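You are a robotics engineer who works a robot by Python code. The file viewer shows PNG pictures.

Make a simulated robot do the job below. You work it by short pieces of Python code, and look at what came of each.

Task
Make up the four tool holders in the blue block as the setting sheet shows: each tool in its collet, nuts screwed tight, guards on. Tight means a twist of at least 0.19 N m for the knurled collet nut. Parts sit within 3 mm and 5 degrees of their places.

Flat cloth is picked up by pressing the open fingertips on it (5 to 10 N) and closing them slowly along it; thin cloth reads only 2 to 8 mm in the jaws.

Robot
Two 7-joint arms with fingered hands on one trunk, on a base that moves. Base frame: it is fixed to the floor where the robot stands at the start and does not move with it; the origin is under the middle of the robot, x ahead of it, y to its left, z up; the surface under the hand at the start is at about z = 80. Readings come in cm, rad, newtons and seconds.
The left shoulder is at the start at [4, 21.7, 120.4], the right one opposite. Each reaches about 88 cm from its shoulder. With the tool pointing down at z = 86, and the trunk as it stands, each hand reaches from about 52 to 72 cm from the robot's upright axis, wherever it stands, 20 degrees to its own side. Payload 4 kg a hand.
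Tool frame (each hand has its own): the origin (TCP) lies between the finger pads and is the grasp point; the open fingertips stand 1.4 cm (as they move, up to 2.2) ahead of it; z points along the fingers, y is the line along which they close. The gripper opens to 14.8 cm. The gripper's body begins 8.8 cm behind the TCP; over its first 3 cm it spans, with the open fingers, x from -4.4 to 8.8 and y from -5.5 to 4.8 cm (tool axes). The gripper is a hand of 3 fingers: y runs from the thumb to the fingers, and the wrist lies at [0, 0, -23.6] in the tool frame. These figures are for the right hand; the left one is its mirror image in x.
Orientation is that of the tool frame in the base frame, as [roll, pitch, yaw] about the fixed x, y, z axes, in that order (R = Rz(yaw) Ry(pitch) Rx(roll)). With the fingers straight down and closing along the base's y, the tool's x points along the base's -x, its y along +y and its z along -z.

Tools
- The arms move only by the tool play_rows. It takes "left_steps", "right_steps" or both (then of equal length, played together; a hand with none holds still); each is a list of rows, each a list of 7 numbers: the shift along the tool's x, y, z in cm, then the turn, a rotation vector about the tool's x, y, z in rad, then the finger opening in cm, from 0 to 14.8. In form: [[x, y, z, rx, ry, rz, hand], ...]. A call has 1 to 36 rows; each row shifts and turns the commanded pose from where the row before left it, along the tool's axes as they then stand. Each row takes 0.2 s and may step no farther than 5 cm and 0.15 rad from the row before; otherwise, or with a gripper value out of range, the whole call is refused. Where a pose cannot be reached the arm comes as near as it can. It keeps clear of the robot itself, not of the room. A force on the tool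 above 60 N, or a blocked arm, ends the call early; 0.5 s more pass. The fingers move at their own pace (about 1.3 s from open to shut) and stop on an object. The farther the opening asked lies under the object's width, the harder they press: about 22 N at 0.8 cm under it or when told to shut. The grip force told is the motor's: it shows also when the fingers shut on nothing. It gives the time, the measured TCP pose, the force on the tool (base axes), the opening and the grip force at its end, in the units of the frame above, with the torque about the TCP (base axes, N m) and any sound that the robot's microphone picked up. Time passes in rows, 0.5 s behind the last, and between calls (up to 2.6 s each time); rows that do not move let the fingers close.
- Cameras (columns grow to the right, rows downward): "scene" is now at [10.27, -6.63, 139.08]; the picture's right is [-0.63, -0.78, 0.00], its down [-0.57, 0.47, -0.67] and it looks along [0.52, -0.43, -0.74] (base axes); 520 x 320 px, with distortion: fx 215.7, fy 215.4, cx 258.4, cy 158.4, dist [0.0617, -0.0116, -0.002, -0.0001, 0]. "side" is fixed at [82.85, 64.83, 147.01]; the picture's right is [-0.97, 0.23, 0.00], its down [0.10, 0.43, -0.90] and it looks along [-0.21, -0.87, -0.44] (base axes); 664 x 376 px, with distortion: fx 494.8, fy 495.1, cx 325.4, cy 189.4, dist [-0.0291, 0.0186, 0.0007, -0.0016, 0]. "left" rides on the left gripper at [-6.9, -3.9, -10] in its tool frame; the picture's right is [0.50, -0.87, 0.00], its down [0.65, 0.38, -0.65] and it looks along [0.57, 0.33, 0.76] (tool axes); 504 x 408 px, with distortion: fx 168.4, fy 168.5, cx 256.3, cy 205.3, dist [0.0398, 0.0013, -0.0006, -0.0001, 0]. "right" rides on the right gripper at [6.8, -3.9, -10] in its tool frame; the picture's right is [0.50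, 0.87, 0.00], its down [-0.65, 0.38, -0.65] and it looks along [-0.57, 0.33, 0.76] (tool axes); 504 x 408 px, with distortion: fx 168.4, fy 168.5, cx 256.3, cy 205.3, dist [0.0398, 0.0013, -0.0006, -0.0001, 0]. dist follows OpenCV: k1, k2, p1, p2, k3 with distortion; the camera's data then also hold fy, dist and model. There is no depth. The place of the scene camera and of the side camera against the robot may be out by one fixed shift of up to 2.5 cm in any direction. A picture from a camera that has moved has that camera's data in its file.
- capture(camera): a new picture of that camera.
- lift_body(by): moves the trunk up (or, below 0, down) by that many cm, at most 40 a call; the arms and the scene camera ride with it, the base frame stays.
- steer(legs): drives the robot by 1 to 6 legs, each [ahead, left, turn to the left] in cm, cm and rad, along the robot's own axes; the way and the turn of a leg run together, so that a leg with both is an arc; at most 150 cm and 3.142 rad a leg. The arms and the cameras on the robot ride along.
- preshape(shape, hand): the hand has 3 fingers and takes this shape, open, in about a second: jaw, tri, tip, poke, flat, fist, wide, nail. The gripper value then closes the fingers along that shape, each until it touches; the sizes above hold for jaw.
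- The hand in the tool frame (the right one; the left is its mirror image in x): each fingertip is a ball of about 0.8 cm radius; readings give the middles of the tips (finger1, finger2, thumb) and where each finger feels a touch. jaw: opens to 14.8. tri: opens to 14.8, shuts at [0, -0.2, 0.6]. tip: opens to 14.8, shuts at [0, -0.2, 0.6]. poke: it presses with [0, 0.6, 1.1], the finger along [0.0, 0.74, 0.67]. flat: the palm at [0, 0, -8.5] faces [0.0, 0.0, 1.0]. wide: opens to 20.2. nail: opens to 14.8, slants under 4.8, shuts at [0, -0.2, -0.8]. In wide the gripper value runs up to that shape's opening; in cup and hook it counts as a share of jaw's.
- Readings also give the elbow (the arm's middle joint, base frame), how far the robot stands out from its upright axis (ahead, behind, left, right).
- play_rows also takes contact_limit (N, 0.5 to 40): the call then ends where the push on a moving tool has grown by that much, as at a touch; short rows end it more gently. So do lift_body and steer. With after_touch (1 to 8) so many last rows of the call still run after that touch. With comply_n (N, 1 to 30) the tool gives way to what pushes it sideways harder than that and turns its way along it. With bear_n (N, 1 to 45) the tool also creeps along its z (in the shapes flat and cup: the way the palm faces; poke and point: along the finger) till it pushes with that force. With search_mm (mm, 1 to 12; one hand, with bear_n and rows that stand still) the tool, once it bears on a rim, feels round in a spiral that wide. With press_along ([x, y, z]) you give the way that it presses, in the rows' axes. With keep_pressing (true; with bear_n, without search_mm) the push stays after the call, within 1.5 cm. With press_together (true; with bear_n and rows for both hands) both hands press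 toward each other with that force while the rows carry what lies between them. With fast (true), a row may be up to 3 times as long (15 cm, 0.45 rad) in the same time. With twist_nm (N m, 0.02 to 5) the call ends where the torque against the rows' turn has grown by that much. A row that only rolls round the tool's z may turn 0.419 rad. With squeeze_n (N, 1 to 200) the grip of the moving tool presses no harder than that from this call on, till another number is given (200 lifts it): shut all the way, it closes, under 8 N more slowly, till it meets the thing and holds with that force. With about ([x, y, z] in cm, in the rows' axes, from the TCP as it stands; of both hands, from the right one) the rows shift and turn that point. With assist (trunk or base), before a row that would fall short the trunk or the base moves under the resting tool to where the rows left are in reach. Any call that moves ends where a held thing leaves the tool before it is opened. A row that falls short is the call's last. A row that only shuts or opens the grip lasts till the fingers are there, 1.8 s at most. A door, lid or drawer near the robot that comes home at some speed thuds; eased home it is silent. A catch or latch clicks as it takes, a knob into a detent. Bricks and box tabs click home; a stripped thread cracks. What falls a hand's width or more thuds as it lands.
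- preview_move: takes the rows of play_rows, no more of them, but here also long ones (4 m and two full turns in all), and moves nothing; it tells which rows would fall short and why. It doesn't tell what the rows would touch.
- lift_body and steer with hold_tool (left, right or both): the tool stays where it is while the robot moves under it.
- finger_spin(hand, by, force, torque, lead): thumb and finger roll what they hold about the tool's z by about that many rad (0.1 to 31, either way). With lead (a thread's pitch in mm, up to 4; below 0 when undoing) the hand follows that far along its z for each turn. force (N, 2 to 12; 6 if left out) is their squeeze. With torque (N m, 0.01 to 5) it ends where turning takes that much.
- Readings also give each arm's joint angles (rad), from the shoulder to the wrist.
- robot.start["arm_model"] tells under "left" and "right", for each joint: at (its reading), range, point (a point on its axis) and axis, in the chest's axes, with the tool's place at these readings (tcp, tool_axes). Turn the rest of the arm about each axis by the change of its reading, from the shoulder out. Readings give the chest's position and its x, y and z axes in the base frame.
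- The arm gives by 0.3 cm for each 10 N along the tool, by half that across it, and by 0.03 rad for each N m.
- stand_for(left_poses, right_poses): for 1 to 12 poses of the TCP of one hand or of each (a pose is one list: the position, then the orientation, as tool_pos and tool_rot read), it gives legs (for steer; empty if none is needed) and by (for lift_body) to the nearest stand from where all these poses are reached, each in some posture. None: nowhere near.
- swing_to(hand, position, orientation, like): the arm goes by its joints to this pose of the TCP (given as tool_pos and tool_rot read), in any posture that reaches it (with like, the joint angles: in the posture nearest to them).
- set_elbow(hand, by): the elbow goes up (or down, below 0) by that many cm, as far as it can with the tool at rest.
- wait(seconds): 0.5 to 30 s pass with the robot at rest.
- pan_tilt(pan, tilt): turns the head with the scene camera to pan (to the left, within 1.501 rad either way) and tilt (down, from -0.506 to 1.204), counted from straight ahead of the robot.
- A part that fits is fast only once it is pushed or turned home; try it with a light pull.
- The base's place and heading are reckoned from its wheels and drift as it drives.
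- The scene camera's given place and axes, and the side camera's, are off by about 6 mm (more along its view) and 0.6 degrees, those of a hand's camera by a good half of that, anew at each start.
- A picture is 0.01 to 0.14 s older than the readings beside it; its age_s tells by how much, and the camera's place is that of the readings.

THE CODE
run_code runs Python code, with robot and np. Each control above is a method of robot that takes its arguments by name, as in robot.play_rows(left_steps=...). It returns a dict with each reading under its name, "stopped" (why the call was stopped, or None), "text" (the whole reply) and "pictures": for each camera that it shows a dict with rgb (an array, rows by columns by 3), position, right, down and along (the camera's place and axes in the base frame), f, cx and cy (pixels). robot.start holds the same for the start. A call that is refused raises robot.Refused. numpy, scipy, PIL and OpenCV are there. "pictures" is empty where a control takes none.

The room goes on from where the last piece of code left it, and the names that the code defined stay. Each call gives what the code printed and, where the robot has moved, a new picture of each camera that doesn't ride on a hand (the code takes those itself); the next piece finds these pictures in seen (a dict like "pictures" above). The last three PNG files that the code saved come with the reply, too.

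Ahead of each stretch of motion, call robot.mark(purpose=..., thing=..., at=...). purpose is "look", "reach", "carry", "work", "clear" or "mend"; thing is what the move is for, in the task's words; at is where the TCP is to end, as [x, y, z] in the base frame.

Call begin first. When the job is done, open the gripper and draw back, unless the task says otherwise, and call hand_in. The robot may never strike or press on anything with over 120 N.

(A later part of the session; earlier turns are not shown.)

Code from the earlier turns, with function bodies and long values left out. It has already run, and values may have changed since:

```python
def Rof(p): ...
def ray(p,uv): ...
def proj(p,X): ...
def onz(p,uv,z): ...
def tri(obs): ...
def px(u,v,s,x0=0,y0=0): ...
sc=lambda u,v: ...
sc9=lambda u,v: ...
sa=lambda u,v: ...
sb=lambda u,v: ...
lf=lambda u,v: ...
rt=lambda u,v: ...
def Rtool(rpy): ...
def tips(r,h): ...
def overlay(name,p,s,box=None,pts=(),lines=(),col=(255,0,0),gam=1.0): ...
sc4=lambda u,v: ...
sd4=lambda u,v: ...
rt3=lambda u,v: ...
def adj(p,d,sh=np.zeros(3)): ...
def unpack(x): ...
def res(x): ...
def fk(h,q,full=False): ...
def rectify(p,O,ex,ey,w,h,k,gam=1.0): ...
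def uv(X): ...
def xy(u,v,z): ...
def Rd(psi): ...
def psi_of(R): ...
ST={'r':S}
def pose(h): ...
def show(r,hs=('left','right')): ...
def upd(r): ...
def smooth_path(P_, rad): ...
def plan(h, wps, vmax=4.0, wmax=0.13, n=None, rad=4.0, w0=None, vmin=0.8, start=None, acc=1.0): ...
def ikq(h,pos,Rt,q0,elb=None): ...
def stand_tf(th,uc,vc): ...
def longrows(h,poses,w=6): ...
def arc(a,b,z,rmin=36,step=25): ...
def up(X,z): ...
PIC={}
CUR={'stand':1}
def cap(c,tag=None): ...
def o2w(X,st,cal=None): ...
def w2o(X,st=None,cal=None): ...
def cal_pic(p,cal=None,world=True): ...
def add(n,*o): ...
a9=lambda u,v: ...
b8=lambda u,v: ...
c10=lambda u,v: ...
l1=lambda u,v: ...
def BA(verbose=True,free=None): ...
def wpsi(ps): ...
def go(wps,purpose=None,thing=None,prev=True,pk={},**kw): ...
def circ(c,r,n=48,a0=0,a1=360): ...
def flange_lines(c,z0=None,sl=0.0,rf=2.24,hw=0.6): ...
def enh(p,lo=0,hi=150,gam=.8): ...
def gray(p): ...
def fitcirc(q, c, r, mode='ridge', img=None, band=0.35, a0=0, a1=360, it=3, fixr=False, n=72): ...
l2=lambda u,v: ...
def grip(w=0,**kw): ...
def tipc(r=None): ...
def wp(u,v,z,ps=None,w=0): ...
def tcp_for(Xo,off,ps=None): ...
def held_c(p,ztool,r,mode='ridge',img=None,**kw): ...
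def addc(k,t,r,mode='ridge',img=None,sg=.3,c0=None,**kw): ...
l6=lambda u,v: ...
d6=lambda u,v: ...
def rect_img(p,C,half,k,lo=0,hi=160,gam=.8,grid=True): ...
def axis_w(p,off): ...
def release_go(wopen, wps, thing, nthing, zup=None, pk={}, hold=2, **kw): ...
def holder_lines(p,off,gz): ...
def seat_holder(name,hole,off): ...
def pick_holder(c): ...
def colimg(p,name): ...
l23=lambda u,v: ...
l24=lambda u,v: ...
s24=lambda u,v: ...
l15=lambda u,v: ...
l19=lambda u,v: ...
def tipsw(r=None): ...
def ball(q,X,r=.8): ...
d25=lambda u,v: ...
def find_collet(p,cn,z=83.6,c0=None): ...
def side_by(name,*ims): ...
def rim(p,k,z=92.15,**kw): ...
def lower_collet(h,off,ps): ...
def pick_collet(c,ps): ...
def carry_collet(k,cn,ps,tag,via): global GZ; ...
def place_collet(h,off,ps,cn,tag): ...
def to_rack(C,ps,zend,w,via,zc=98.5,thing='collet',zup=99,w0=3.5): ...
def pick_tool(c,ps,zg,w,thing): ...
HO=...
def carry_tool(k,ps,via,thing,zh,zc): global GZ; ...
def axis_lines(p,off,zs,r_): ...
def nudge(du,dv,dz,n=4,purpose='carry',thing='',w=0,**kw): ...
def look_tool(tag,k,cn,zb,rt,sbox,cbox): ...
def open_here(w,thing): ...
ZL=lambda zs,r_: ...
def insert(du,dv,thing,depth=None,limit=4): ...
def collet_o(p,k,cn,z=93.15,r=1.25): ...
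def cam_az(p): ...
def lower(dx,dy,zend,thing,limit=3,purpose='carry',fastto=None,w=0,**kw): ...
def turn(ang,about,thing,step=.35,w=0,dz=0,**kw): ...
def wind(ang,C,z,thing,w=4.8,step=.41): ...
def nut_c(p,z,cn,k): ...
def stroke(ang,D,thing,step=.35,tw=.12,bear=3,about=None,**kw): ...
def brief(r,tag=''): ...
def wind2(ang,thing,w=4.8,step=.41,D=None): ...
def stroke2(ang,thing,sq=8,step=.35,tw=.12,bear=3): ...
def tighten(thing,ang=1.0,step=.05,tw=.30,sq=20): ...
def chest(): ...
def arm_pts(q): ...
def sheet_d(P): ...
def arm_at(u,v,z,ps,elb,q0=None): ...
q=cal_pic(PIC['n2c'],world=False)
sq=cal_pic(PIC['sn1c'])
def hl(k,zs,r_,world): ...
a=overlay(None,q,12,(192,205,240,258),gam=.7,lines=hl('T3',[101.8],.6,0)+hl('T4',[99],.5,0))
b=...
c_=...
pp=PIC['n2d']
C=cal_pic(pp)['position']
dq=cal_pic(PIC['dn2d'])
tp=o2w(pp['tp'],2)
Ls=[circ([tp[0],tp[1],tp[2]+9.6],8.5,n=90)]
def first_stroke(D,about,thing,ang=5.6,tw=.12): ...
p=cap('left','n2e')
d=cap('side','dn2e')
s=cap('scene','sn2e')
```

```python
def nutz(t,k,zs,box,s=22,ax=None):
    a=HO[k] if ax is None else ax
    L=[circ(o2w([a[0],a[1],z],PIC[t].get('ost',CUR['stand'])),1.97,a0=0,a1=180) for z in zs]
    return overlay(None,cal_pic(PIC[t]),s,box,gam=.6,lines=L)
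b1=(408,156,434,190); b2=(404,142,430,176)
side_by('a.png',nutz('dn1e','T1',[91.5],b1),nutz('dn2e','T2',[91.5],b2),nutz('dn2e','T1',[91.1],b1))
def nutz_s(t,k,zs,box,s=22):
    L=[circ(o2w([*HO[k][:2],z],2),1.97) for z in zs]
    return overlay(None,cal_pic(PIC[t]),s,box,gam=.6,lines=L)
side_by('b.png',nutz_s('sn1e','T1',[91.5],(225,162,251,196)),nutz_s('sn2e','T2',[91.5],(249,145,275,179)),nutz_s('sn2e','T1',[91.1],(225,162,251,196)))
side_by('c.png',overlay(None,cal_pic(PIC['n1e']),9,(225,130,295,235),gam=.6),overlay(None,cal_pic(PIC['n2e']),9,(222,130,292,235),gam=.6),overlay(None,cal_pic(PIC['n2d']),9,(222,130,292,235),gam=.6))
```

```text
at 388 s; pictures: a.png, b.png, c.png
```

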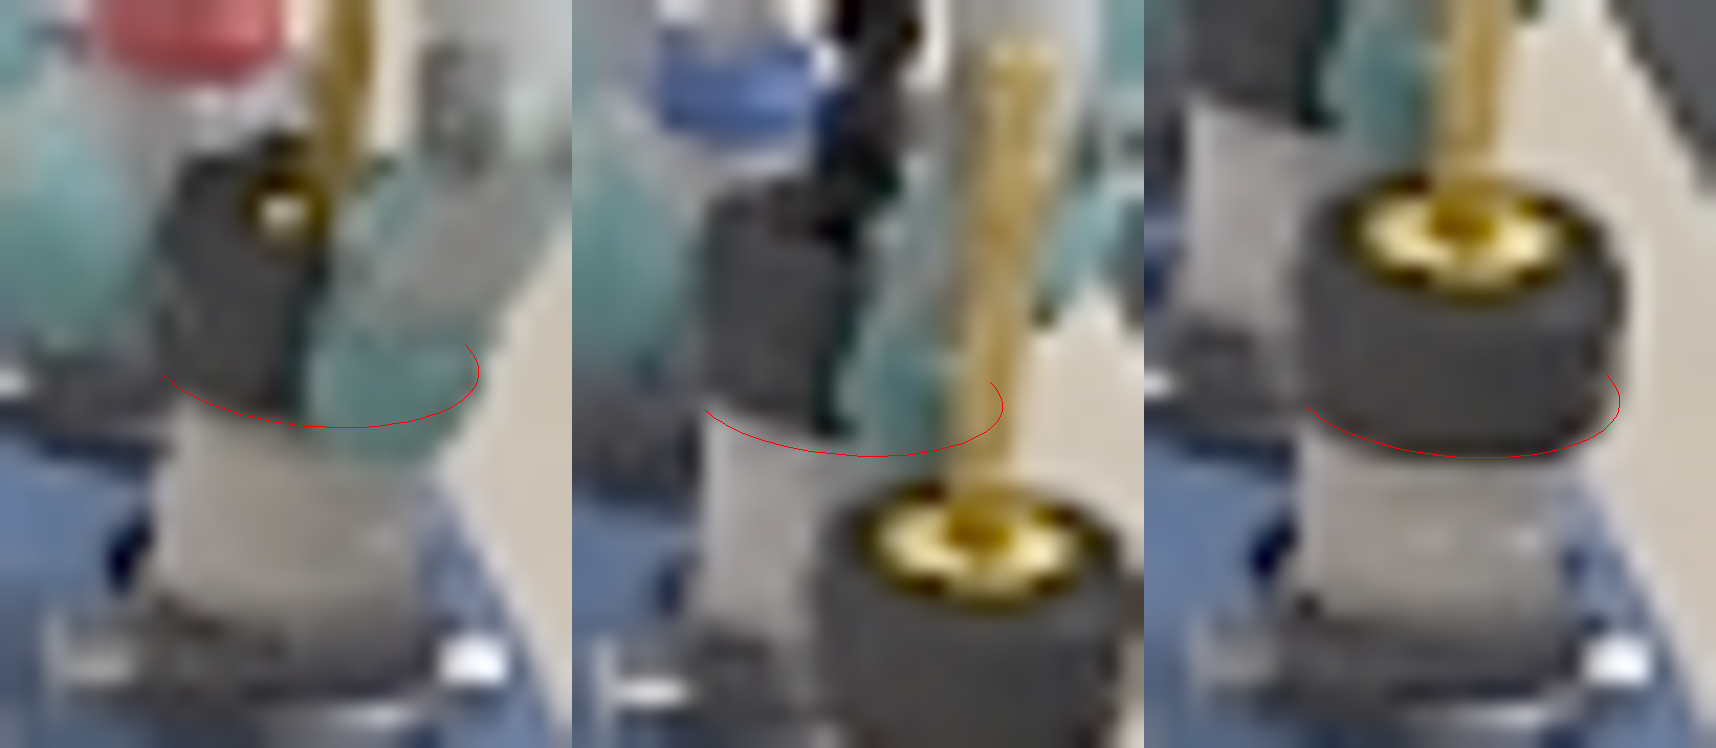

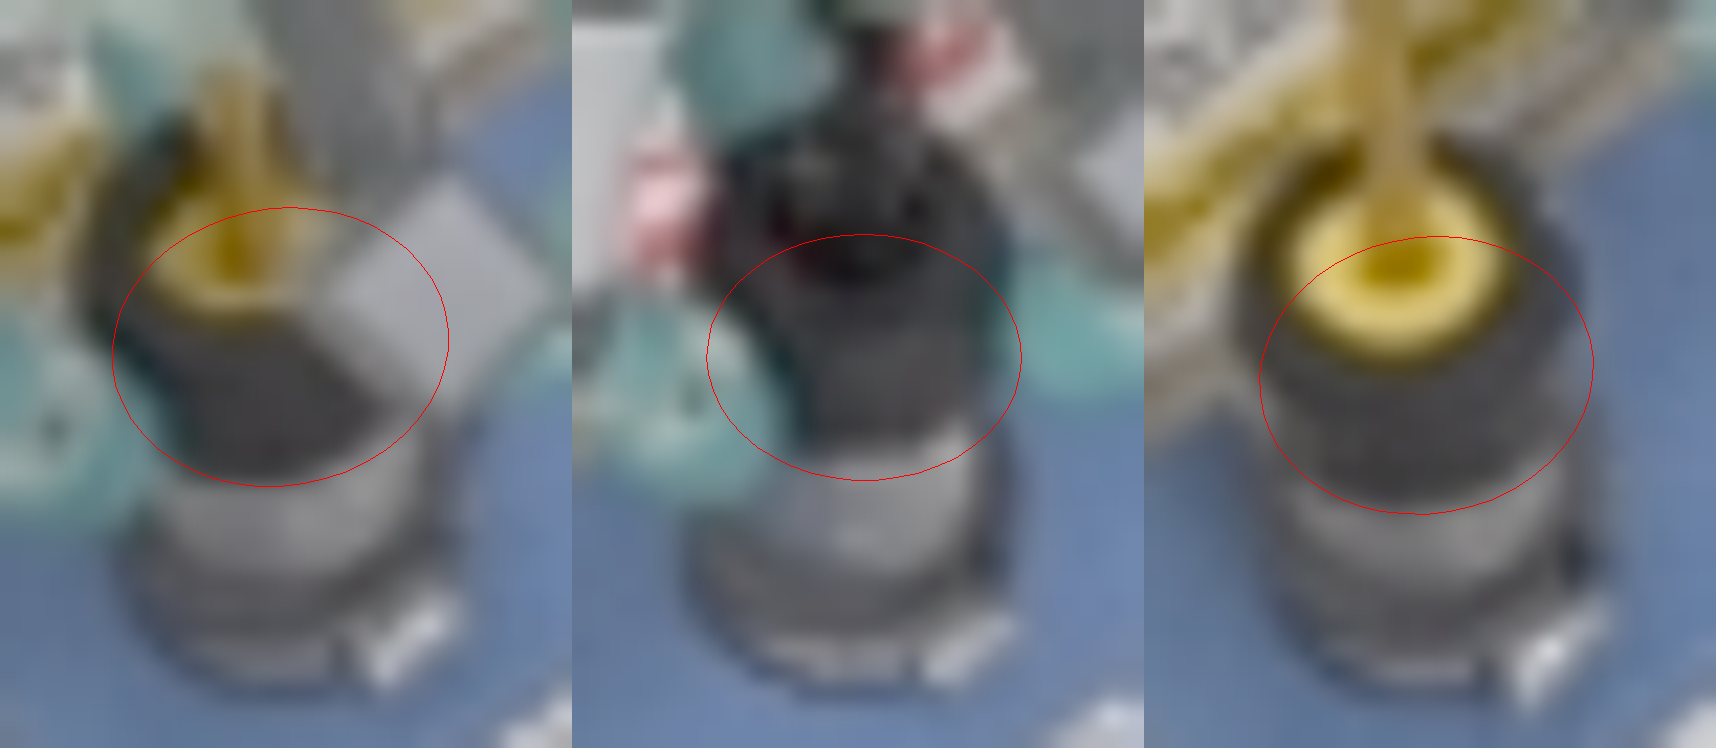

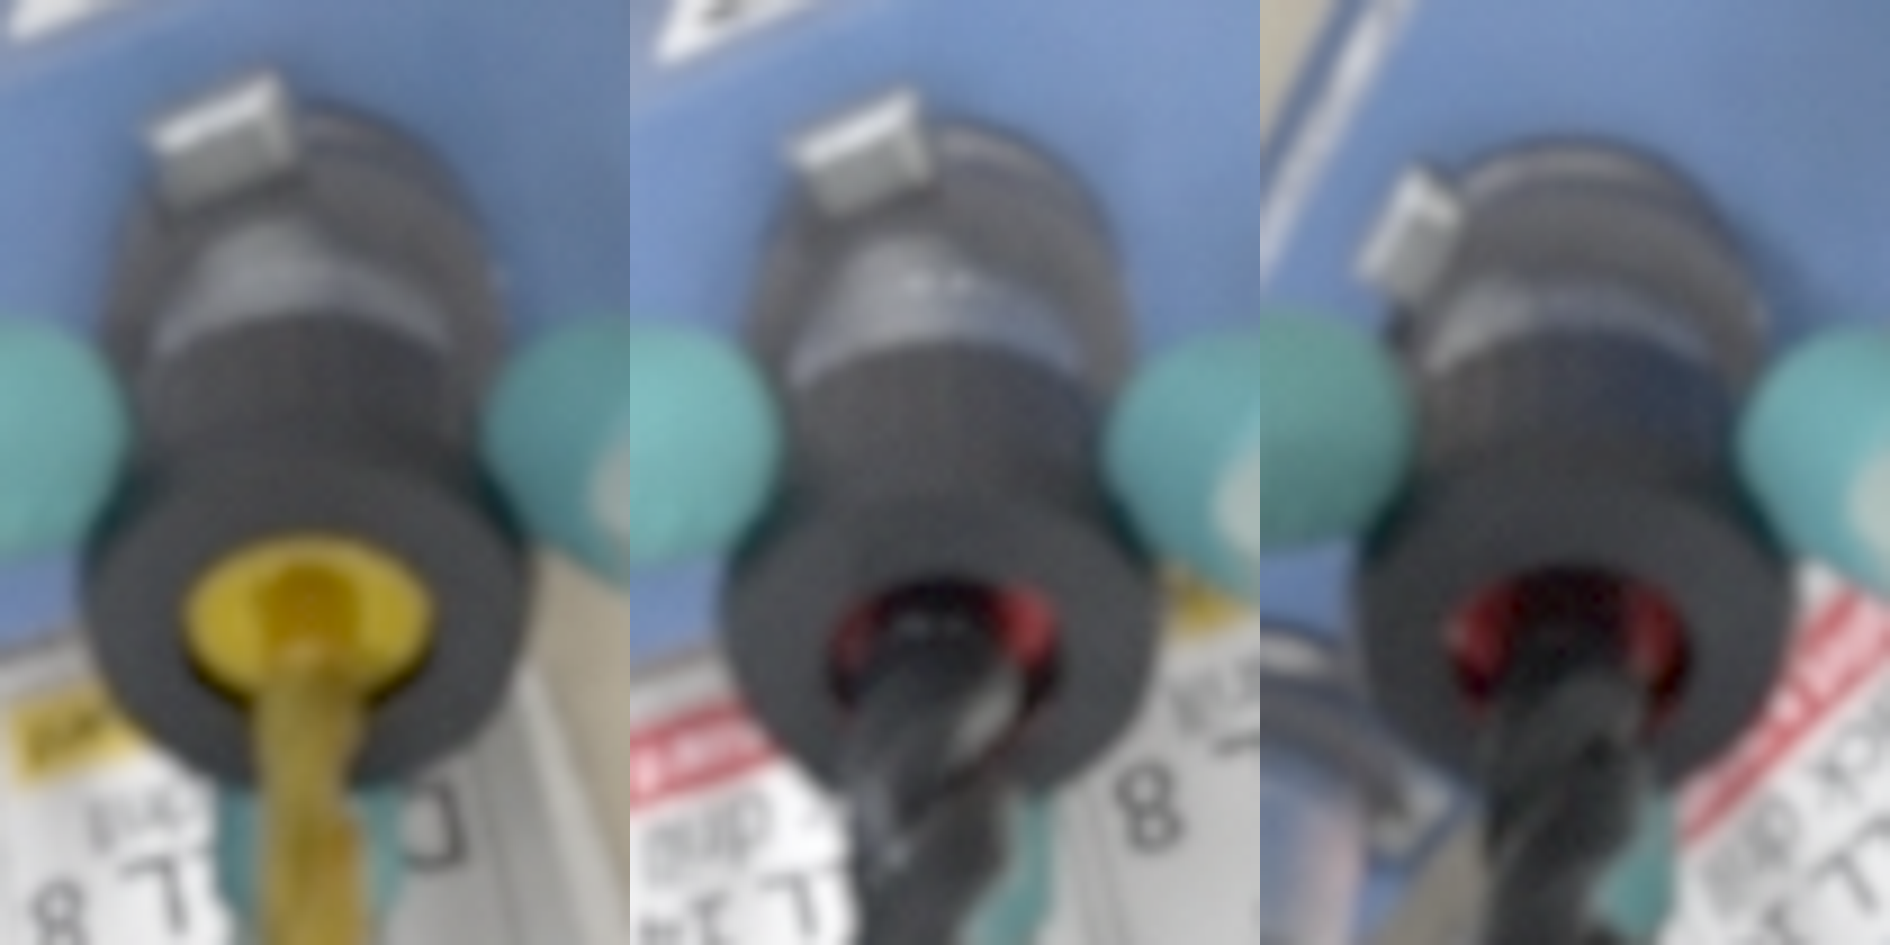

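```python
r=wind2(5.7,'collet nut for T2',D=(.03,-.35,.05))
PIC['dn2f']=cap('side'); PIC['n2f']=cap('left'); PIC['sn2f']=cap('scene')
if not r['stopped'] and np.linalg.norm(pose('left')[0][:2]-[26.76,-56.17])<.35:
    r=stroke2(5.7,'collet nut for T2')
p=cap('left','n2g'); d=cap('side','dn2g'); s=cap('scene','sn2g')
side_by('a.png',*[nutz(t,'T2',[91.5],b2) for t in('dn2e','dn2f','dn2g')])
side_by('c.png',*[overlay(None,cal_pic(PIC[t]),9,(222,130,292,235),gam=.6) for t in('n2e','n2f','n2g')])
```

```text
wind t 393.2 [ 26.82 -56.24  93.87] psi -42 F [0.1, 1.1, -0.3] M [-0.01, -0.02, 0.02] w 4.81 g 0.1 q7 2.84 elb 116.72 | None {}
grip t 394.6 [ 26.79 -56.27  93.86] psi -42 F [-1.8, 0.1, 0.1] M [0.01, 0.0, -0.01] w 3.73 g 5.9 q7 2.836 elb 116.72 | None {}
turn t 398.9 [ 26.76 -56.17  93.59] psi -9 F [-1.4, 0.3, 2.4] M [-0.04, 0.04, 0.03] w 3.75 g 8.6 q7 -2.587 elb 128.69 | None {}
at 399 s; pictures: scene, side, a.png, c.png
```

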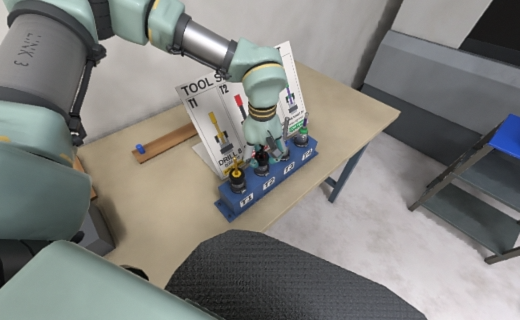

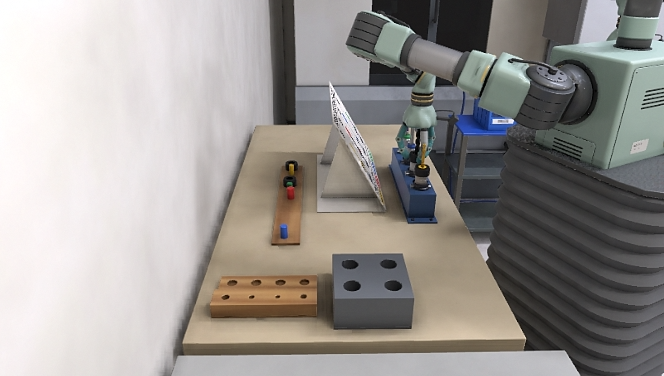

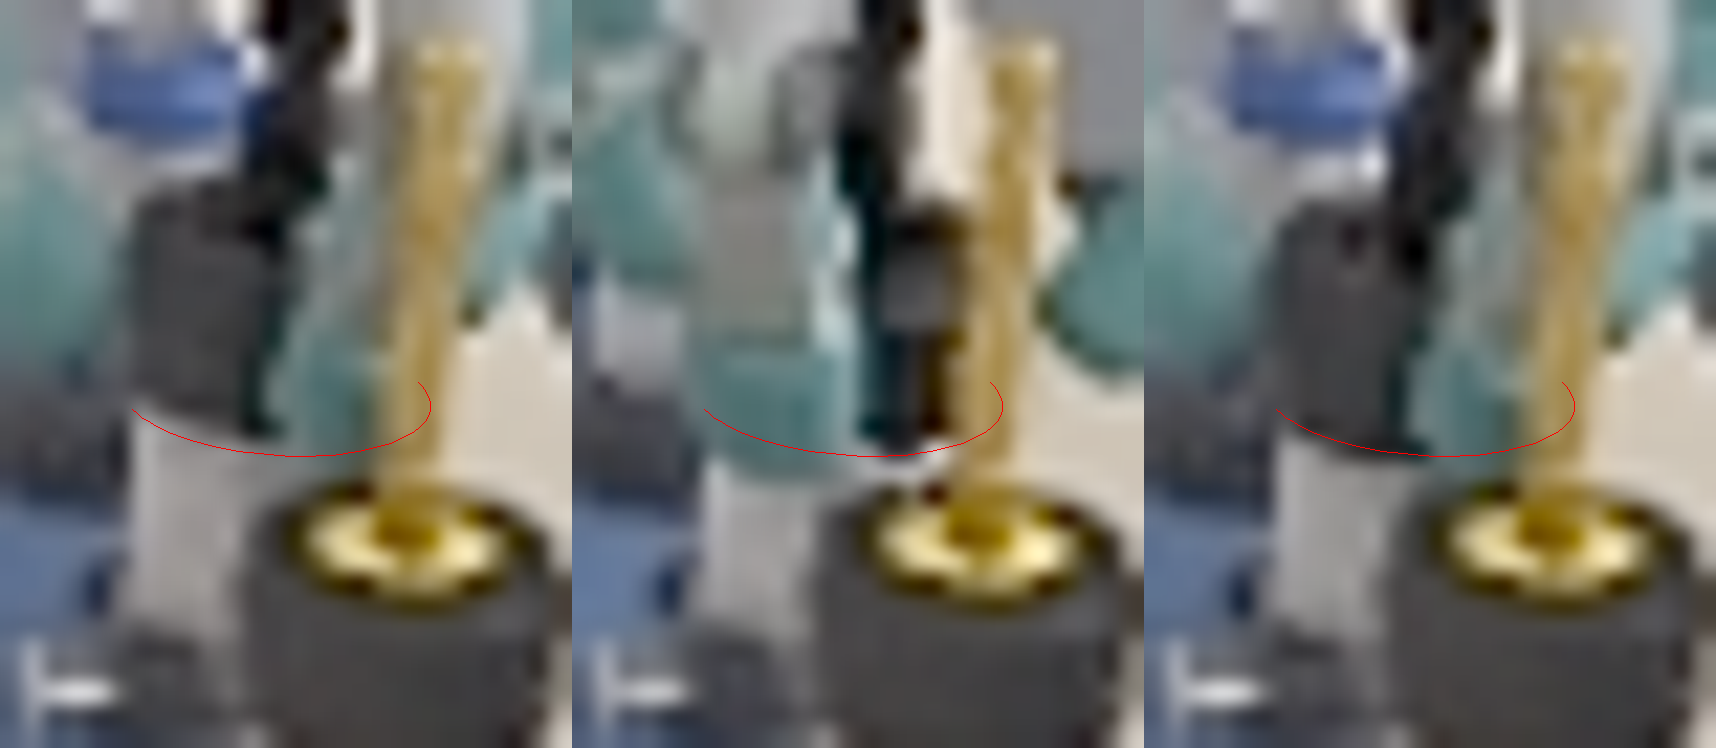

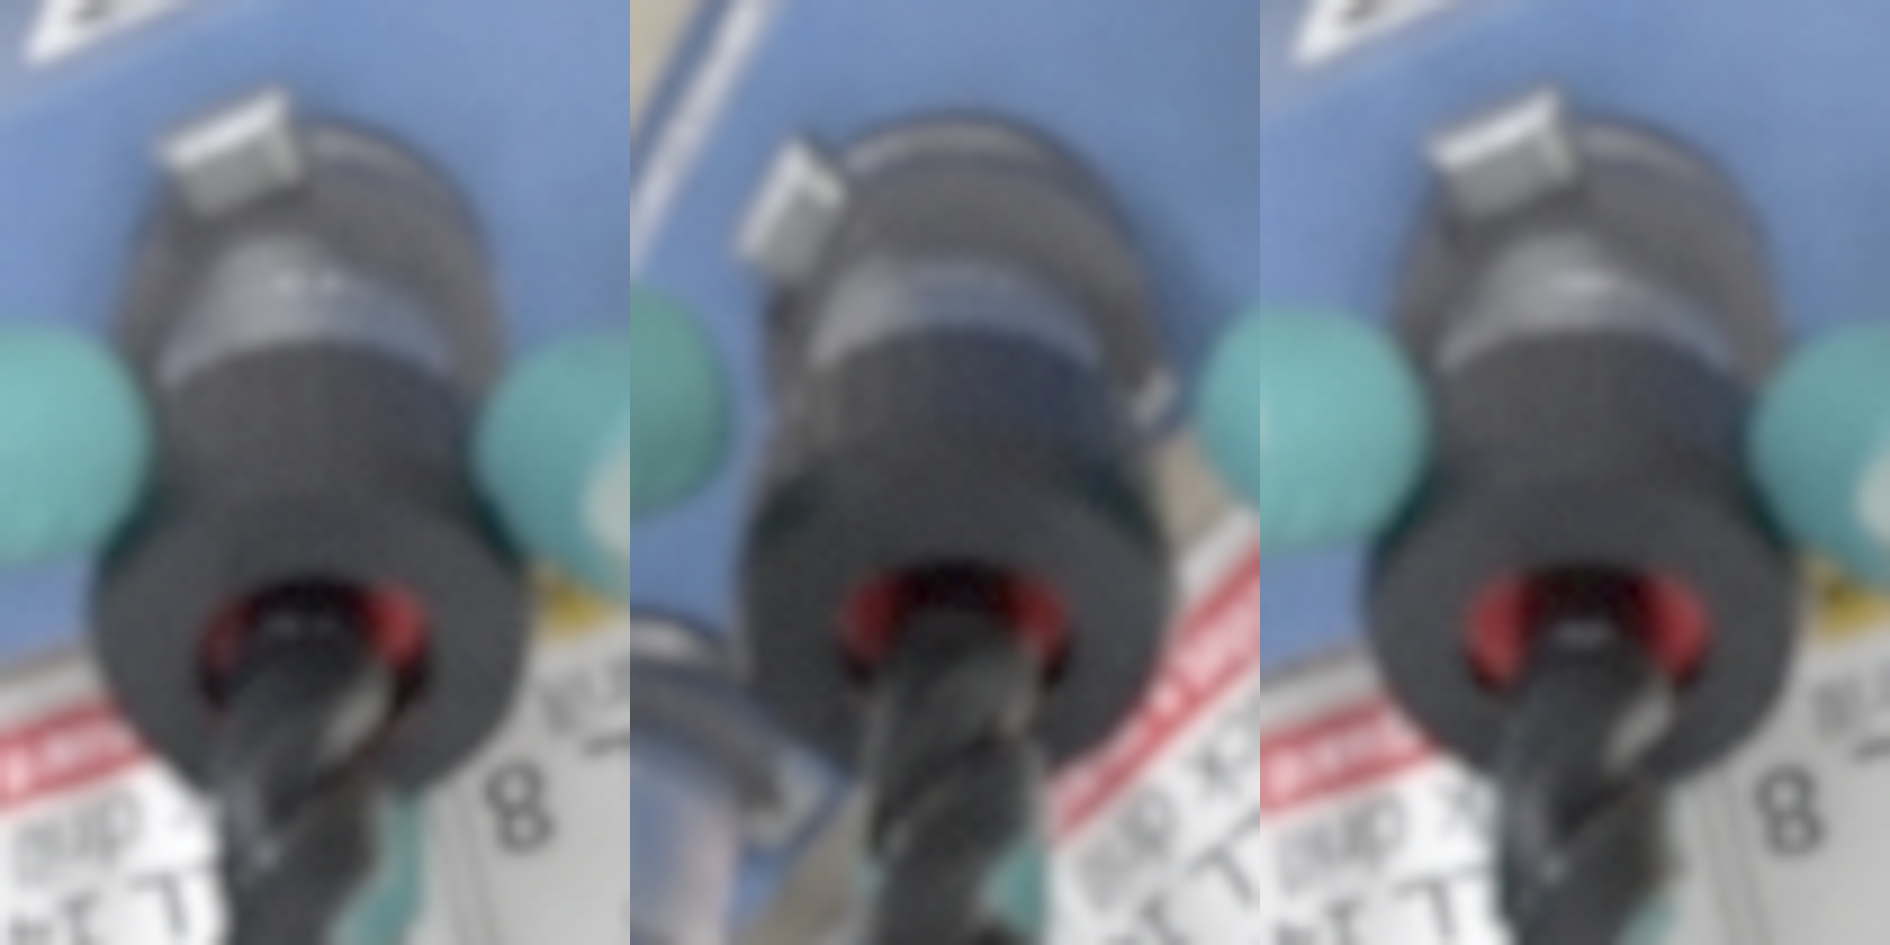

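```python
def run_down(k,C,zs,ang,thing,zmin=93.15,tag=''):
    for i,z in enumerate(zs):
        p0,_=pose('left'); F=np.array(ST['r']['left_ft_force'])
        free=p0+np.array([-.06*F[0]+.08,-.06*F[1],-.03*F[2]-.03]); D=np.array([C[0],C[1],z])-free
        D=np.clip(D,-.4,.4); r=wind2(ang,thing,D=D if np.linalg.norm(D)>.06 else None)
        p1,_=pose('left')
        if r['stopped'] or np.linalg.norm(p1[:2]-C)>.4 or p1[2]<zmin: print('CHECK'); return r
        r=stroke2(ang,thing); cap('side','d%s%s%d'%(k,tag,i)); cap('left','l%s%s%d'%(k,tag,i))
        if r['stopped']: return r
    return r
r=run_down('T2',np.array([26.77,-56.2]),[93.65,93.52,93.42,93.38],5.7,'collet nut for T2')
ts=[i for i in range(4) if 'dT2%d'%i in PIC]
side_by('a.png',*[nutz('dT2%d'%i,'T2',[91.1],b2,s=16) for i in ts])
side_by('c.png',*[overlay(None,cal_pic(PIC['lT2%d'%i]),7,(222,130,292,235),gam=.6) for i in ts])
```

```text
wind t 403.3 [ 26.65 -56.07  93.71] psi -41 F [1.1, 0.5, 0.3] M [-0.06, 0.02, 0.01] w 4.8 g 0.1 q7 2.803 elb 115.14 | None {}
grip t 404.4 [ 26.63 -56.07  93.7 ] psi -42 F [0.1, 0.2, -0.3] M [-0.04, -0.03, -0.02] w 3.78 g 5.4 q7 2.801 elb 115.14 | None {}
turn t 408.5 [ 26.62 -56.31  93.64] psi -8 F [-1.8, -0.3, 1.5] M [-0.03, -0.02, 0.01] w 3.83 g 7.8 q7 -2.569 elb 129.43 | None {}
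wind t 413.0 [ 26.66 -56.08  93.24] psi -42 F [0.6, -0.3, -0.6] M [-0.01, -0.03, -0.01] w 4.72 g 0.0 q7 2.777 elb 114.34 | None {}
grip t 414.4 [ 26.63 -56.07  93.21] psi -42 F [-0.7, -0.6, -0.5] M [-0.04, -0.03, -0.02] w 3.77 g 6.7 q7 2.775 elb 114.34 | None {}
turn t 418.6 [ 26.57 -56.21  93.05] psi -8 F [-2.2, -1.6, 2.9] M [-0.04, -0.04, 0.03] w 3.73 g 8.0 q7 -2.567 elb 128.39 | None {}
wind t 423.1 [ 26.73 -56.26  93.33] psi -41 F [0.4, 0.6, 0.2] M [0.01, -0.03, 0.03] w 4.79 g 0.0 q7 2.761 elb 113.78 | None {}
grip t 424.1 [ 26.54 -56.13  93.28] psi -42 F [-0.4, -0.1, -0.7] M [-0.01, -0.01, 0.02] w 3.77 g 5.9 q7 2.761 elb 113.78 | None {}
turn t 428.4 [ 26.67 -56.31  92.98] psi -8 F [0.4, -1.6, 2.7] M [-0.03, -0.04, 0.03] w 3.82 g 7.8 q7 -2.573 elb 128.03 | None {}
wind t 432.8 [ 26.64 -56.19  93.2 ] psi -41 F [0.2, -0.3, 0.3] M [-0.02, 0.01, -0.03] w 4.81 g 0.1 q7 2.756 elb 113.49 | None {}
grip t 433.8 [ 26.59 -56.19  93.18] psi -41 F [-0.7, 0.9, -0.3] M [0.02, 0.0, -0.04] w 3.85 g 5.7 q7 2.751 elb 113.49 | None {}
turn t 436.2 [ 26.76 -56.21  93.03] psi -178 F [-2.5, 1.1, 0.3] M [0.0, -0.02, -0.05] w 3.84 g 8.0 q7 0.592 elb 120.67 | stopped in row 9 (left hand): the torque grew by the amount asked; the commanded pose is now the measured one {}
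at 436 s; pictures: scene, side, a.png, c.png
```

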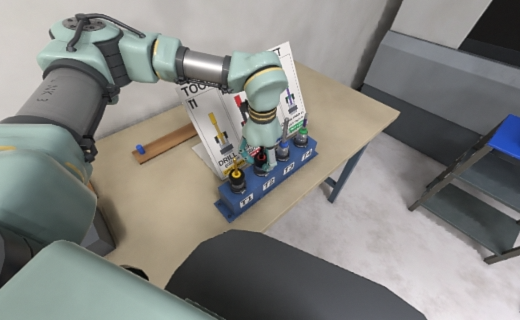

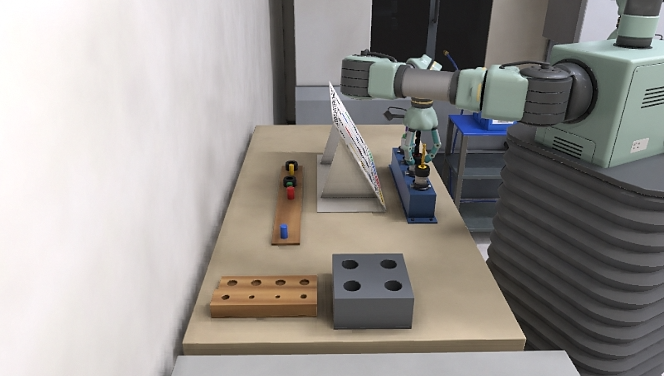

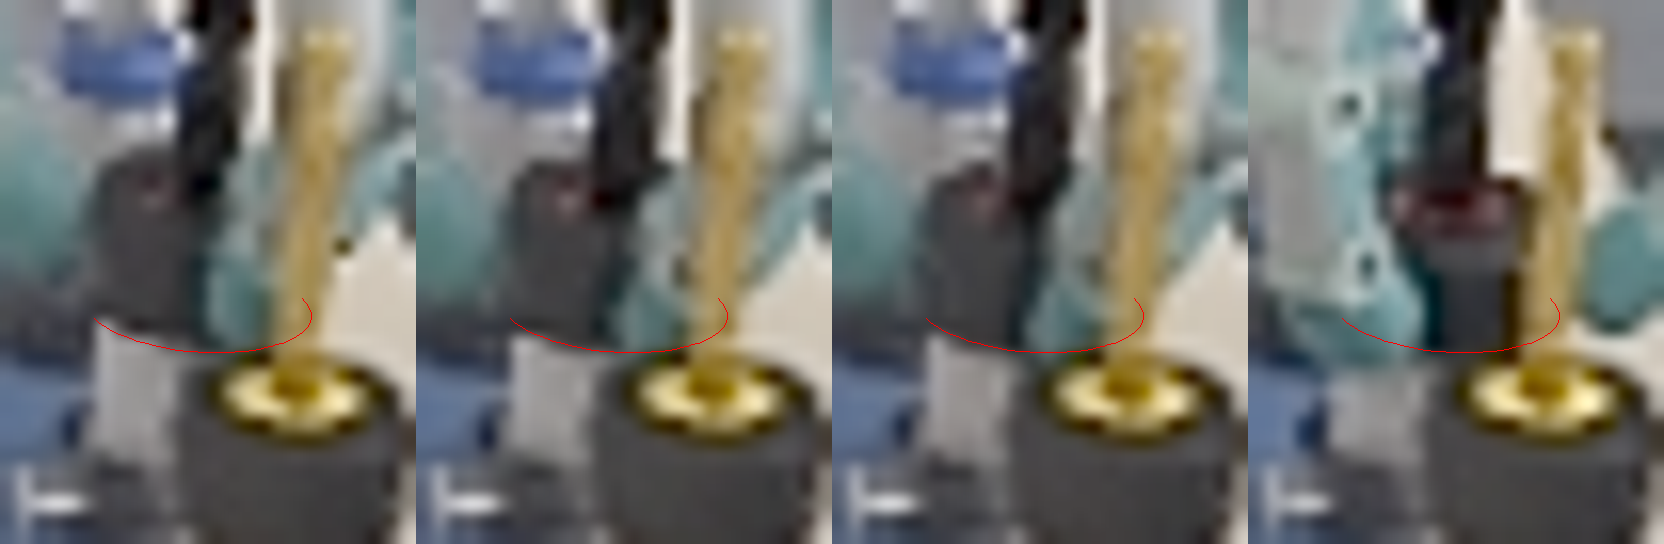

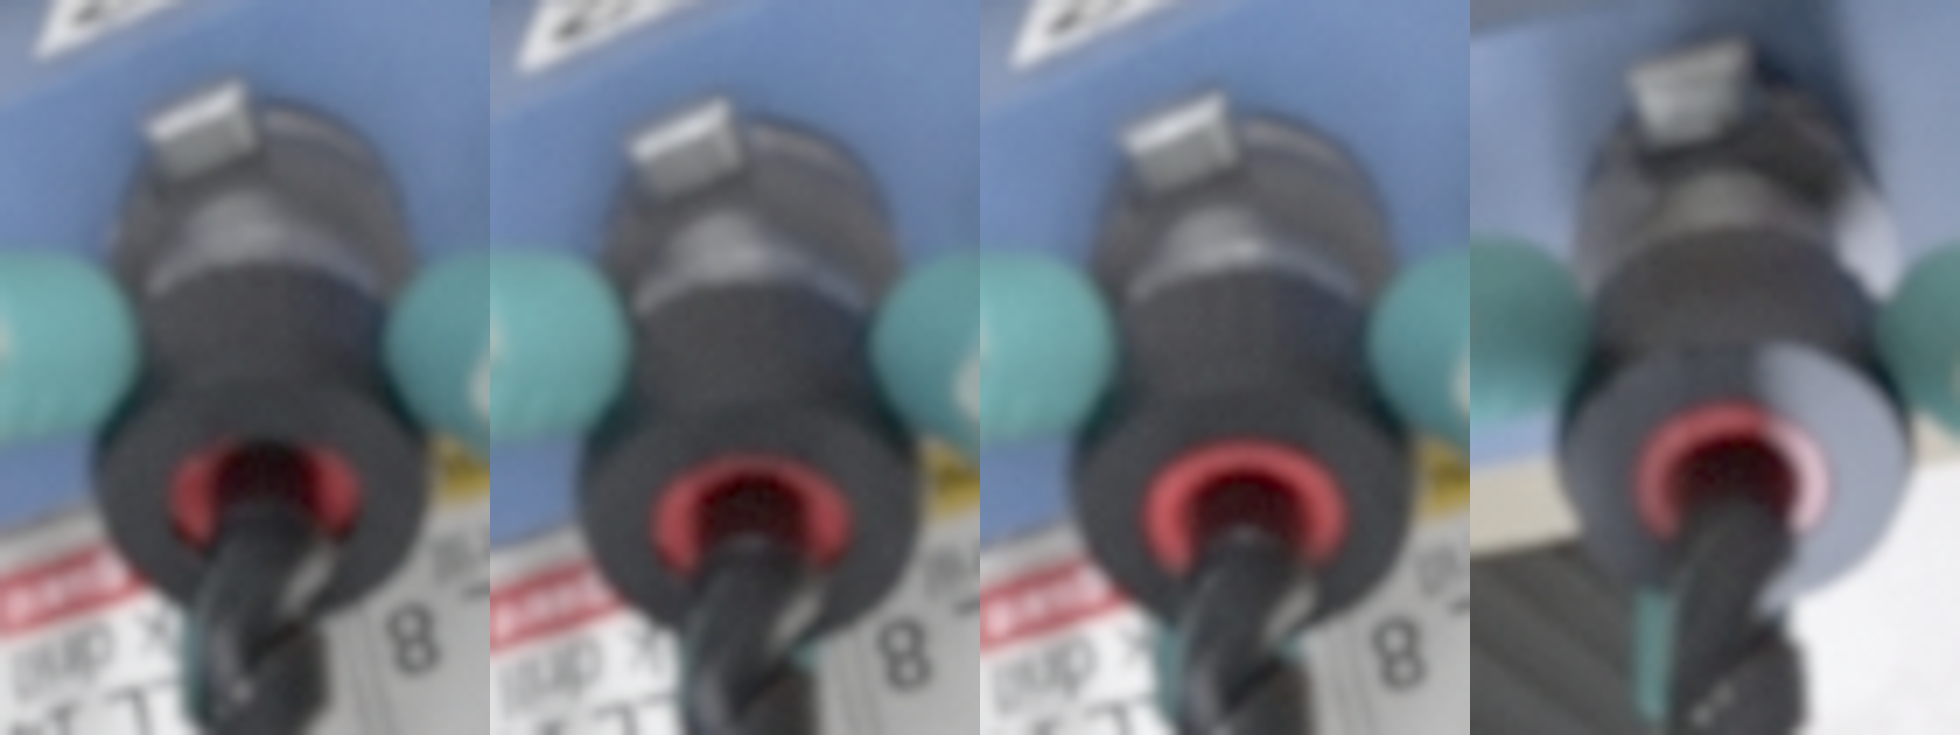

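```python
r=tighten('collet nut for T2',ang=.8)
p=cap('left','n2j'); d=cap('side','dn2j'); s=cap('scene','sn2j')
side_by('a.png',overlay(None,cal_pic(p),6,(195,110,325,260),gam=.6),overlay(None,cal_pic(d),12,(390,110,445,185),gam=.7))
```

```text
squeeze t 436.9 [ 26.82 -56.28  93.11] psi -177 F [-2.1, -0.1, -0.7] M [0.03, -0.02, -0.07] w 3.88 g 19.8 q7 0.602 elb 120.84 | None {}
tighten t 439.1 [ 26.99 -56.32  92.96] psi 167 F [0.3, 1.5, -0.6] M [0.04, 0.01, 0.29] w 3.85 g 20.2 q7 0.347 elb 121.37 | stopped in row 7 (left hand): the torque grew by the amount asked; the commanded pose is now the measured one {}
turned deg -344.74870533021635 [[-2.11, 1.44, 0.56], [2.17, 1.18, 0.5], [-0.01, -2.65, 0.51]]
at 439 s; pictures: scene, side, a.png
```

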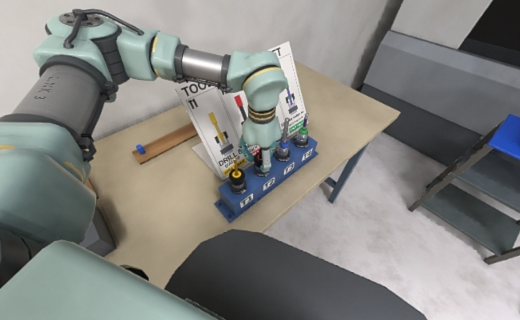

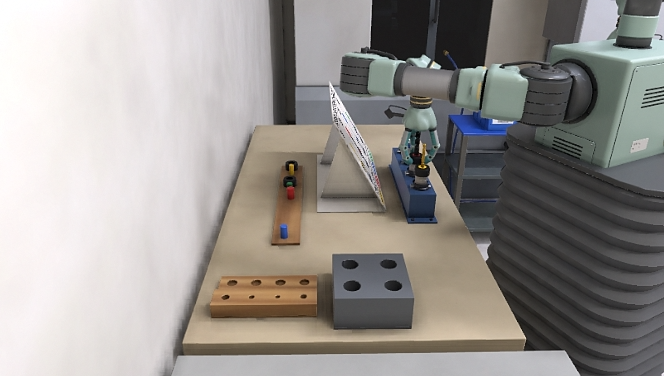

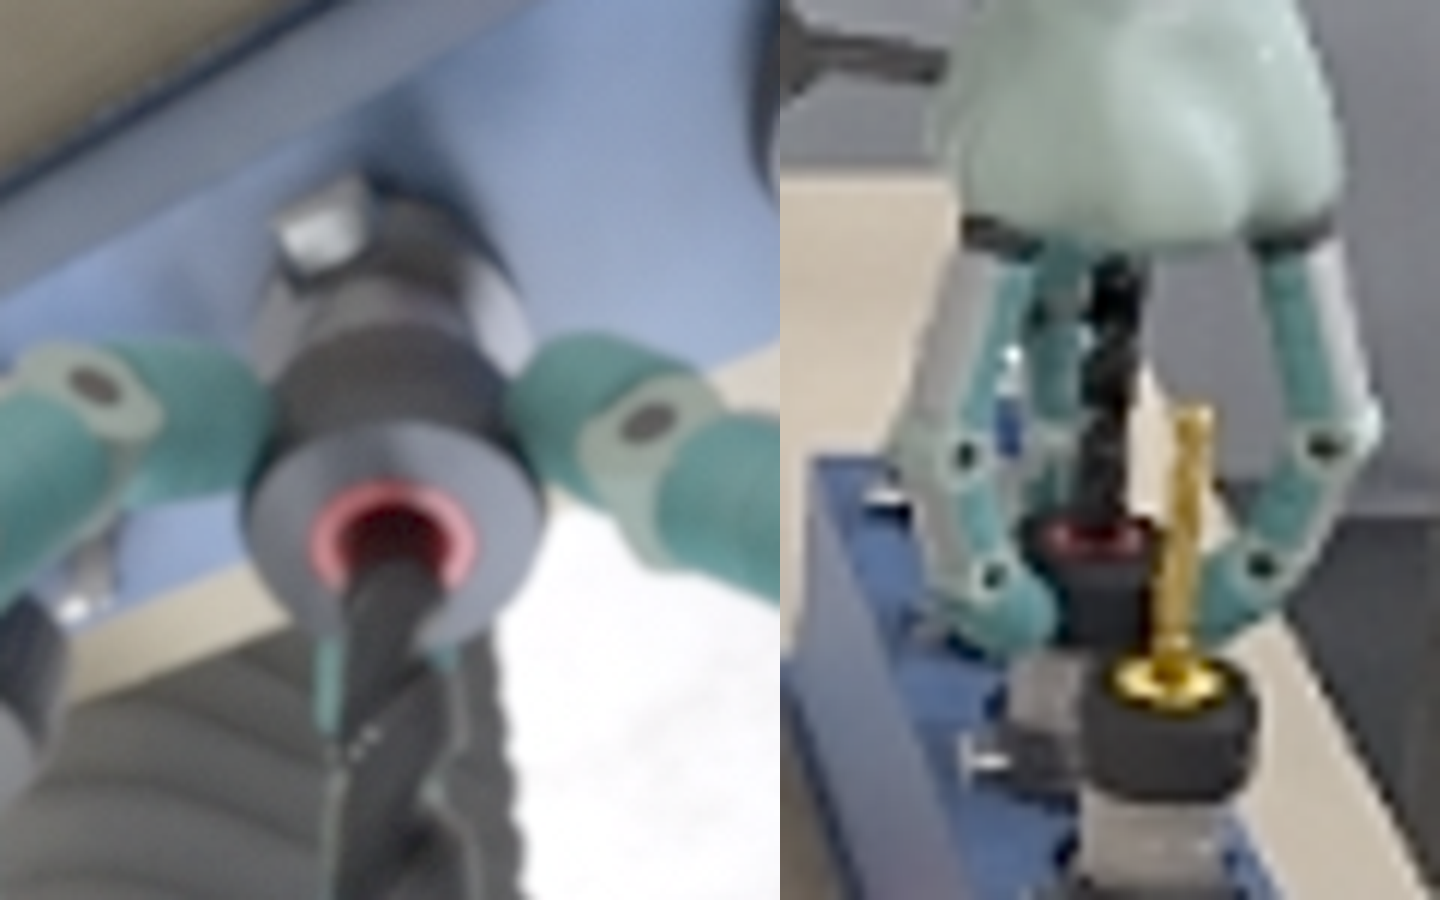

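```python
d=PIC['dn2j']; dq=cal_pic(d)
im=overlay(None,enh(dq,0,200,.7),18,(272,155,308,205))
p=PIC['n2a']; q=cal_pic(p)
side_by('a.png',im,overlay(None,q,5,(310,0,504,170),gam=.7))
q1=cal_pic(PIC['n1a']); q2=cal_pic(PIC['n1b'])
side_by('b.png',overlay(None,q1,8,(235,195,295,305),gam=.6),overlay(None,q2,8,(235,215,295,305),gam=.6),overlay(None,cal_pic(PIC['n2b']),5,(320,60,504,200),gam=.7))
```

```text
at 439 s; pictures: a.png, b.png
```

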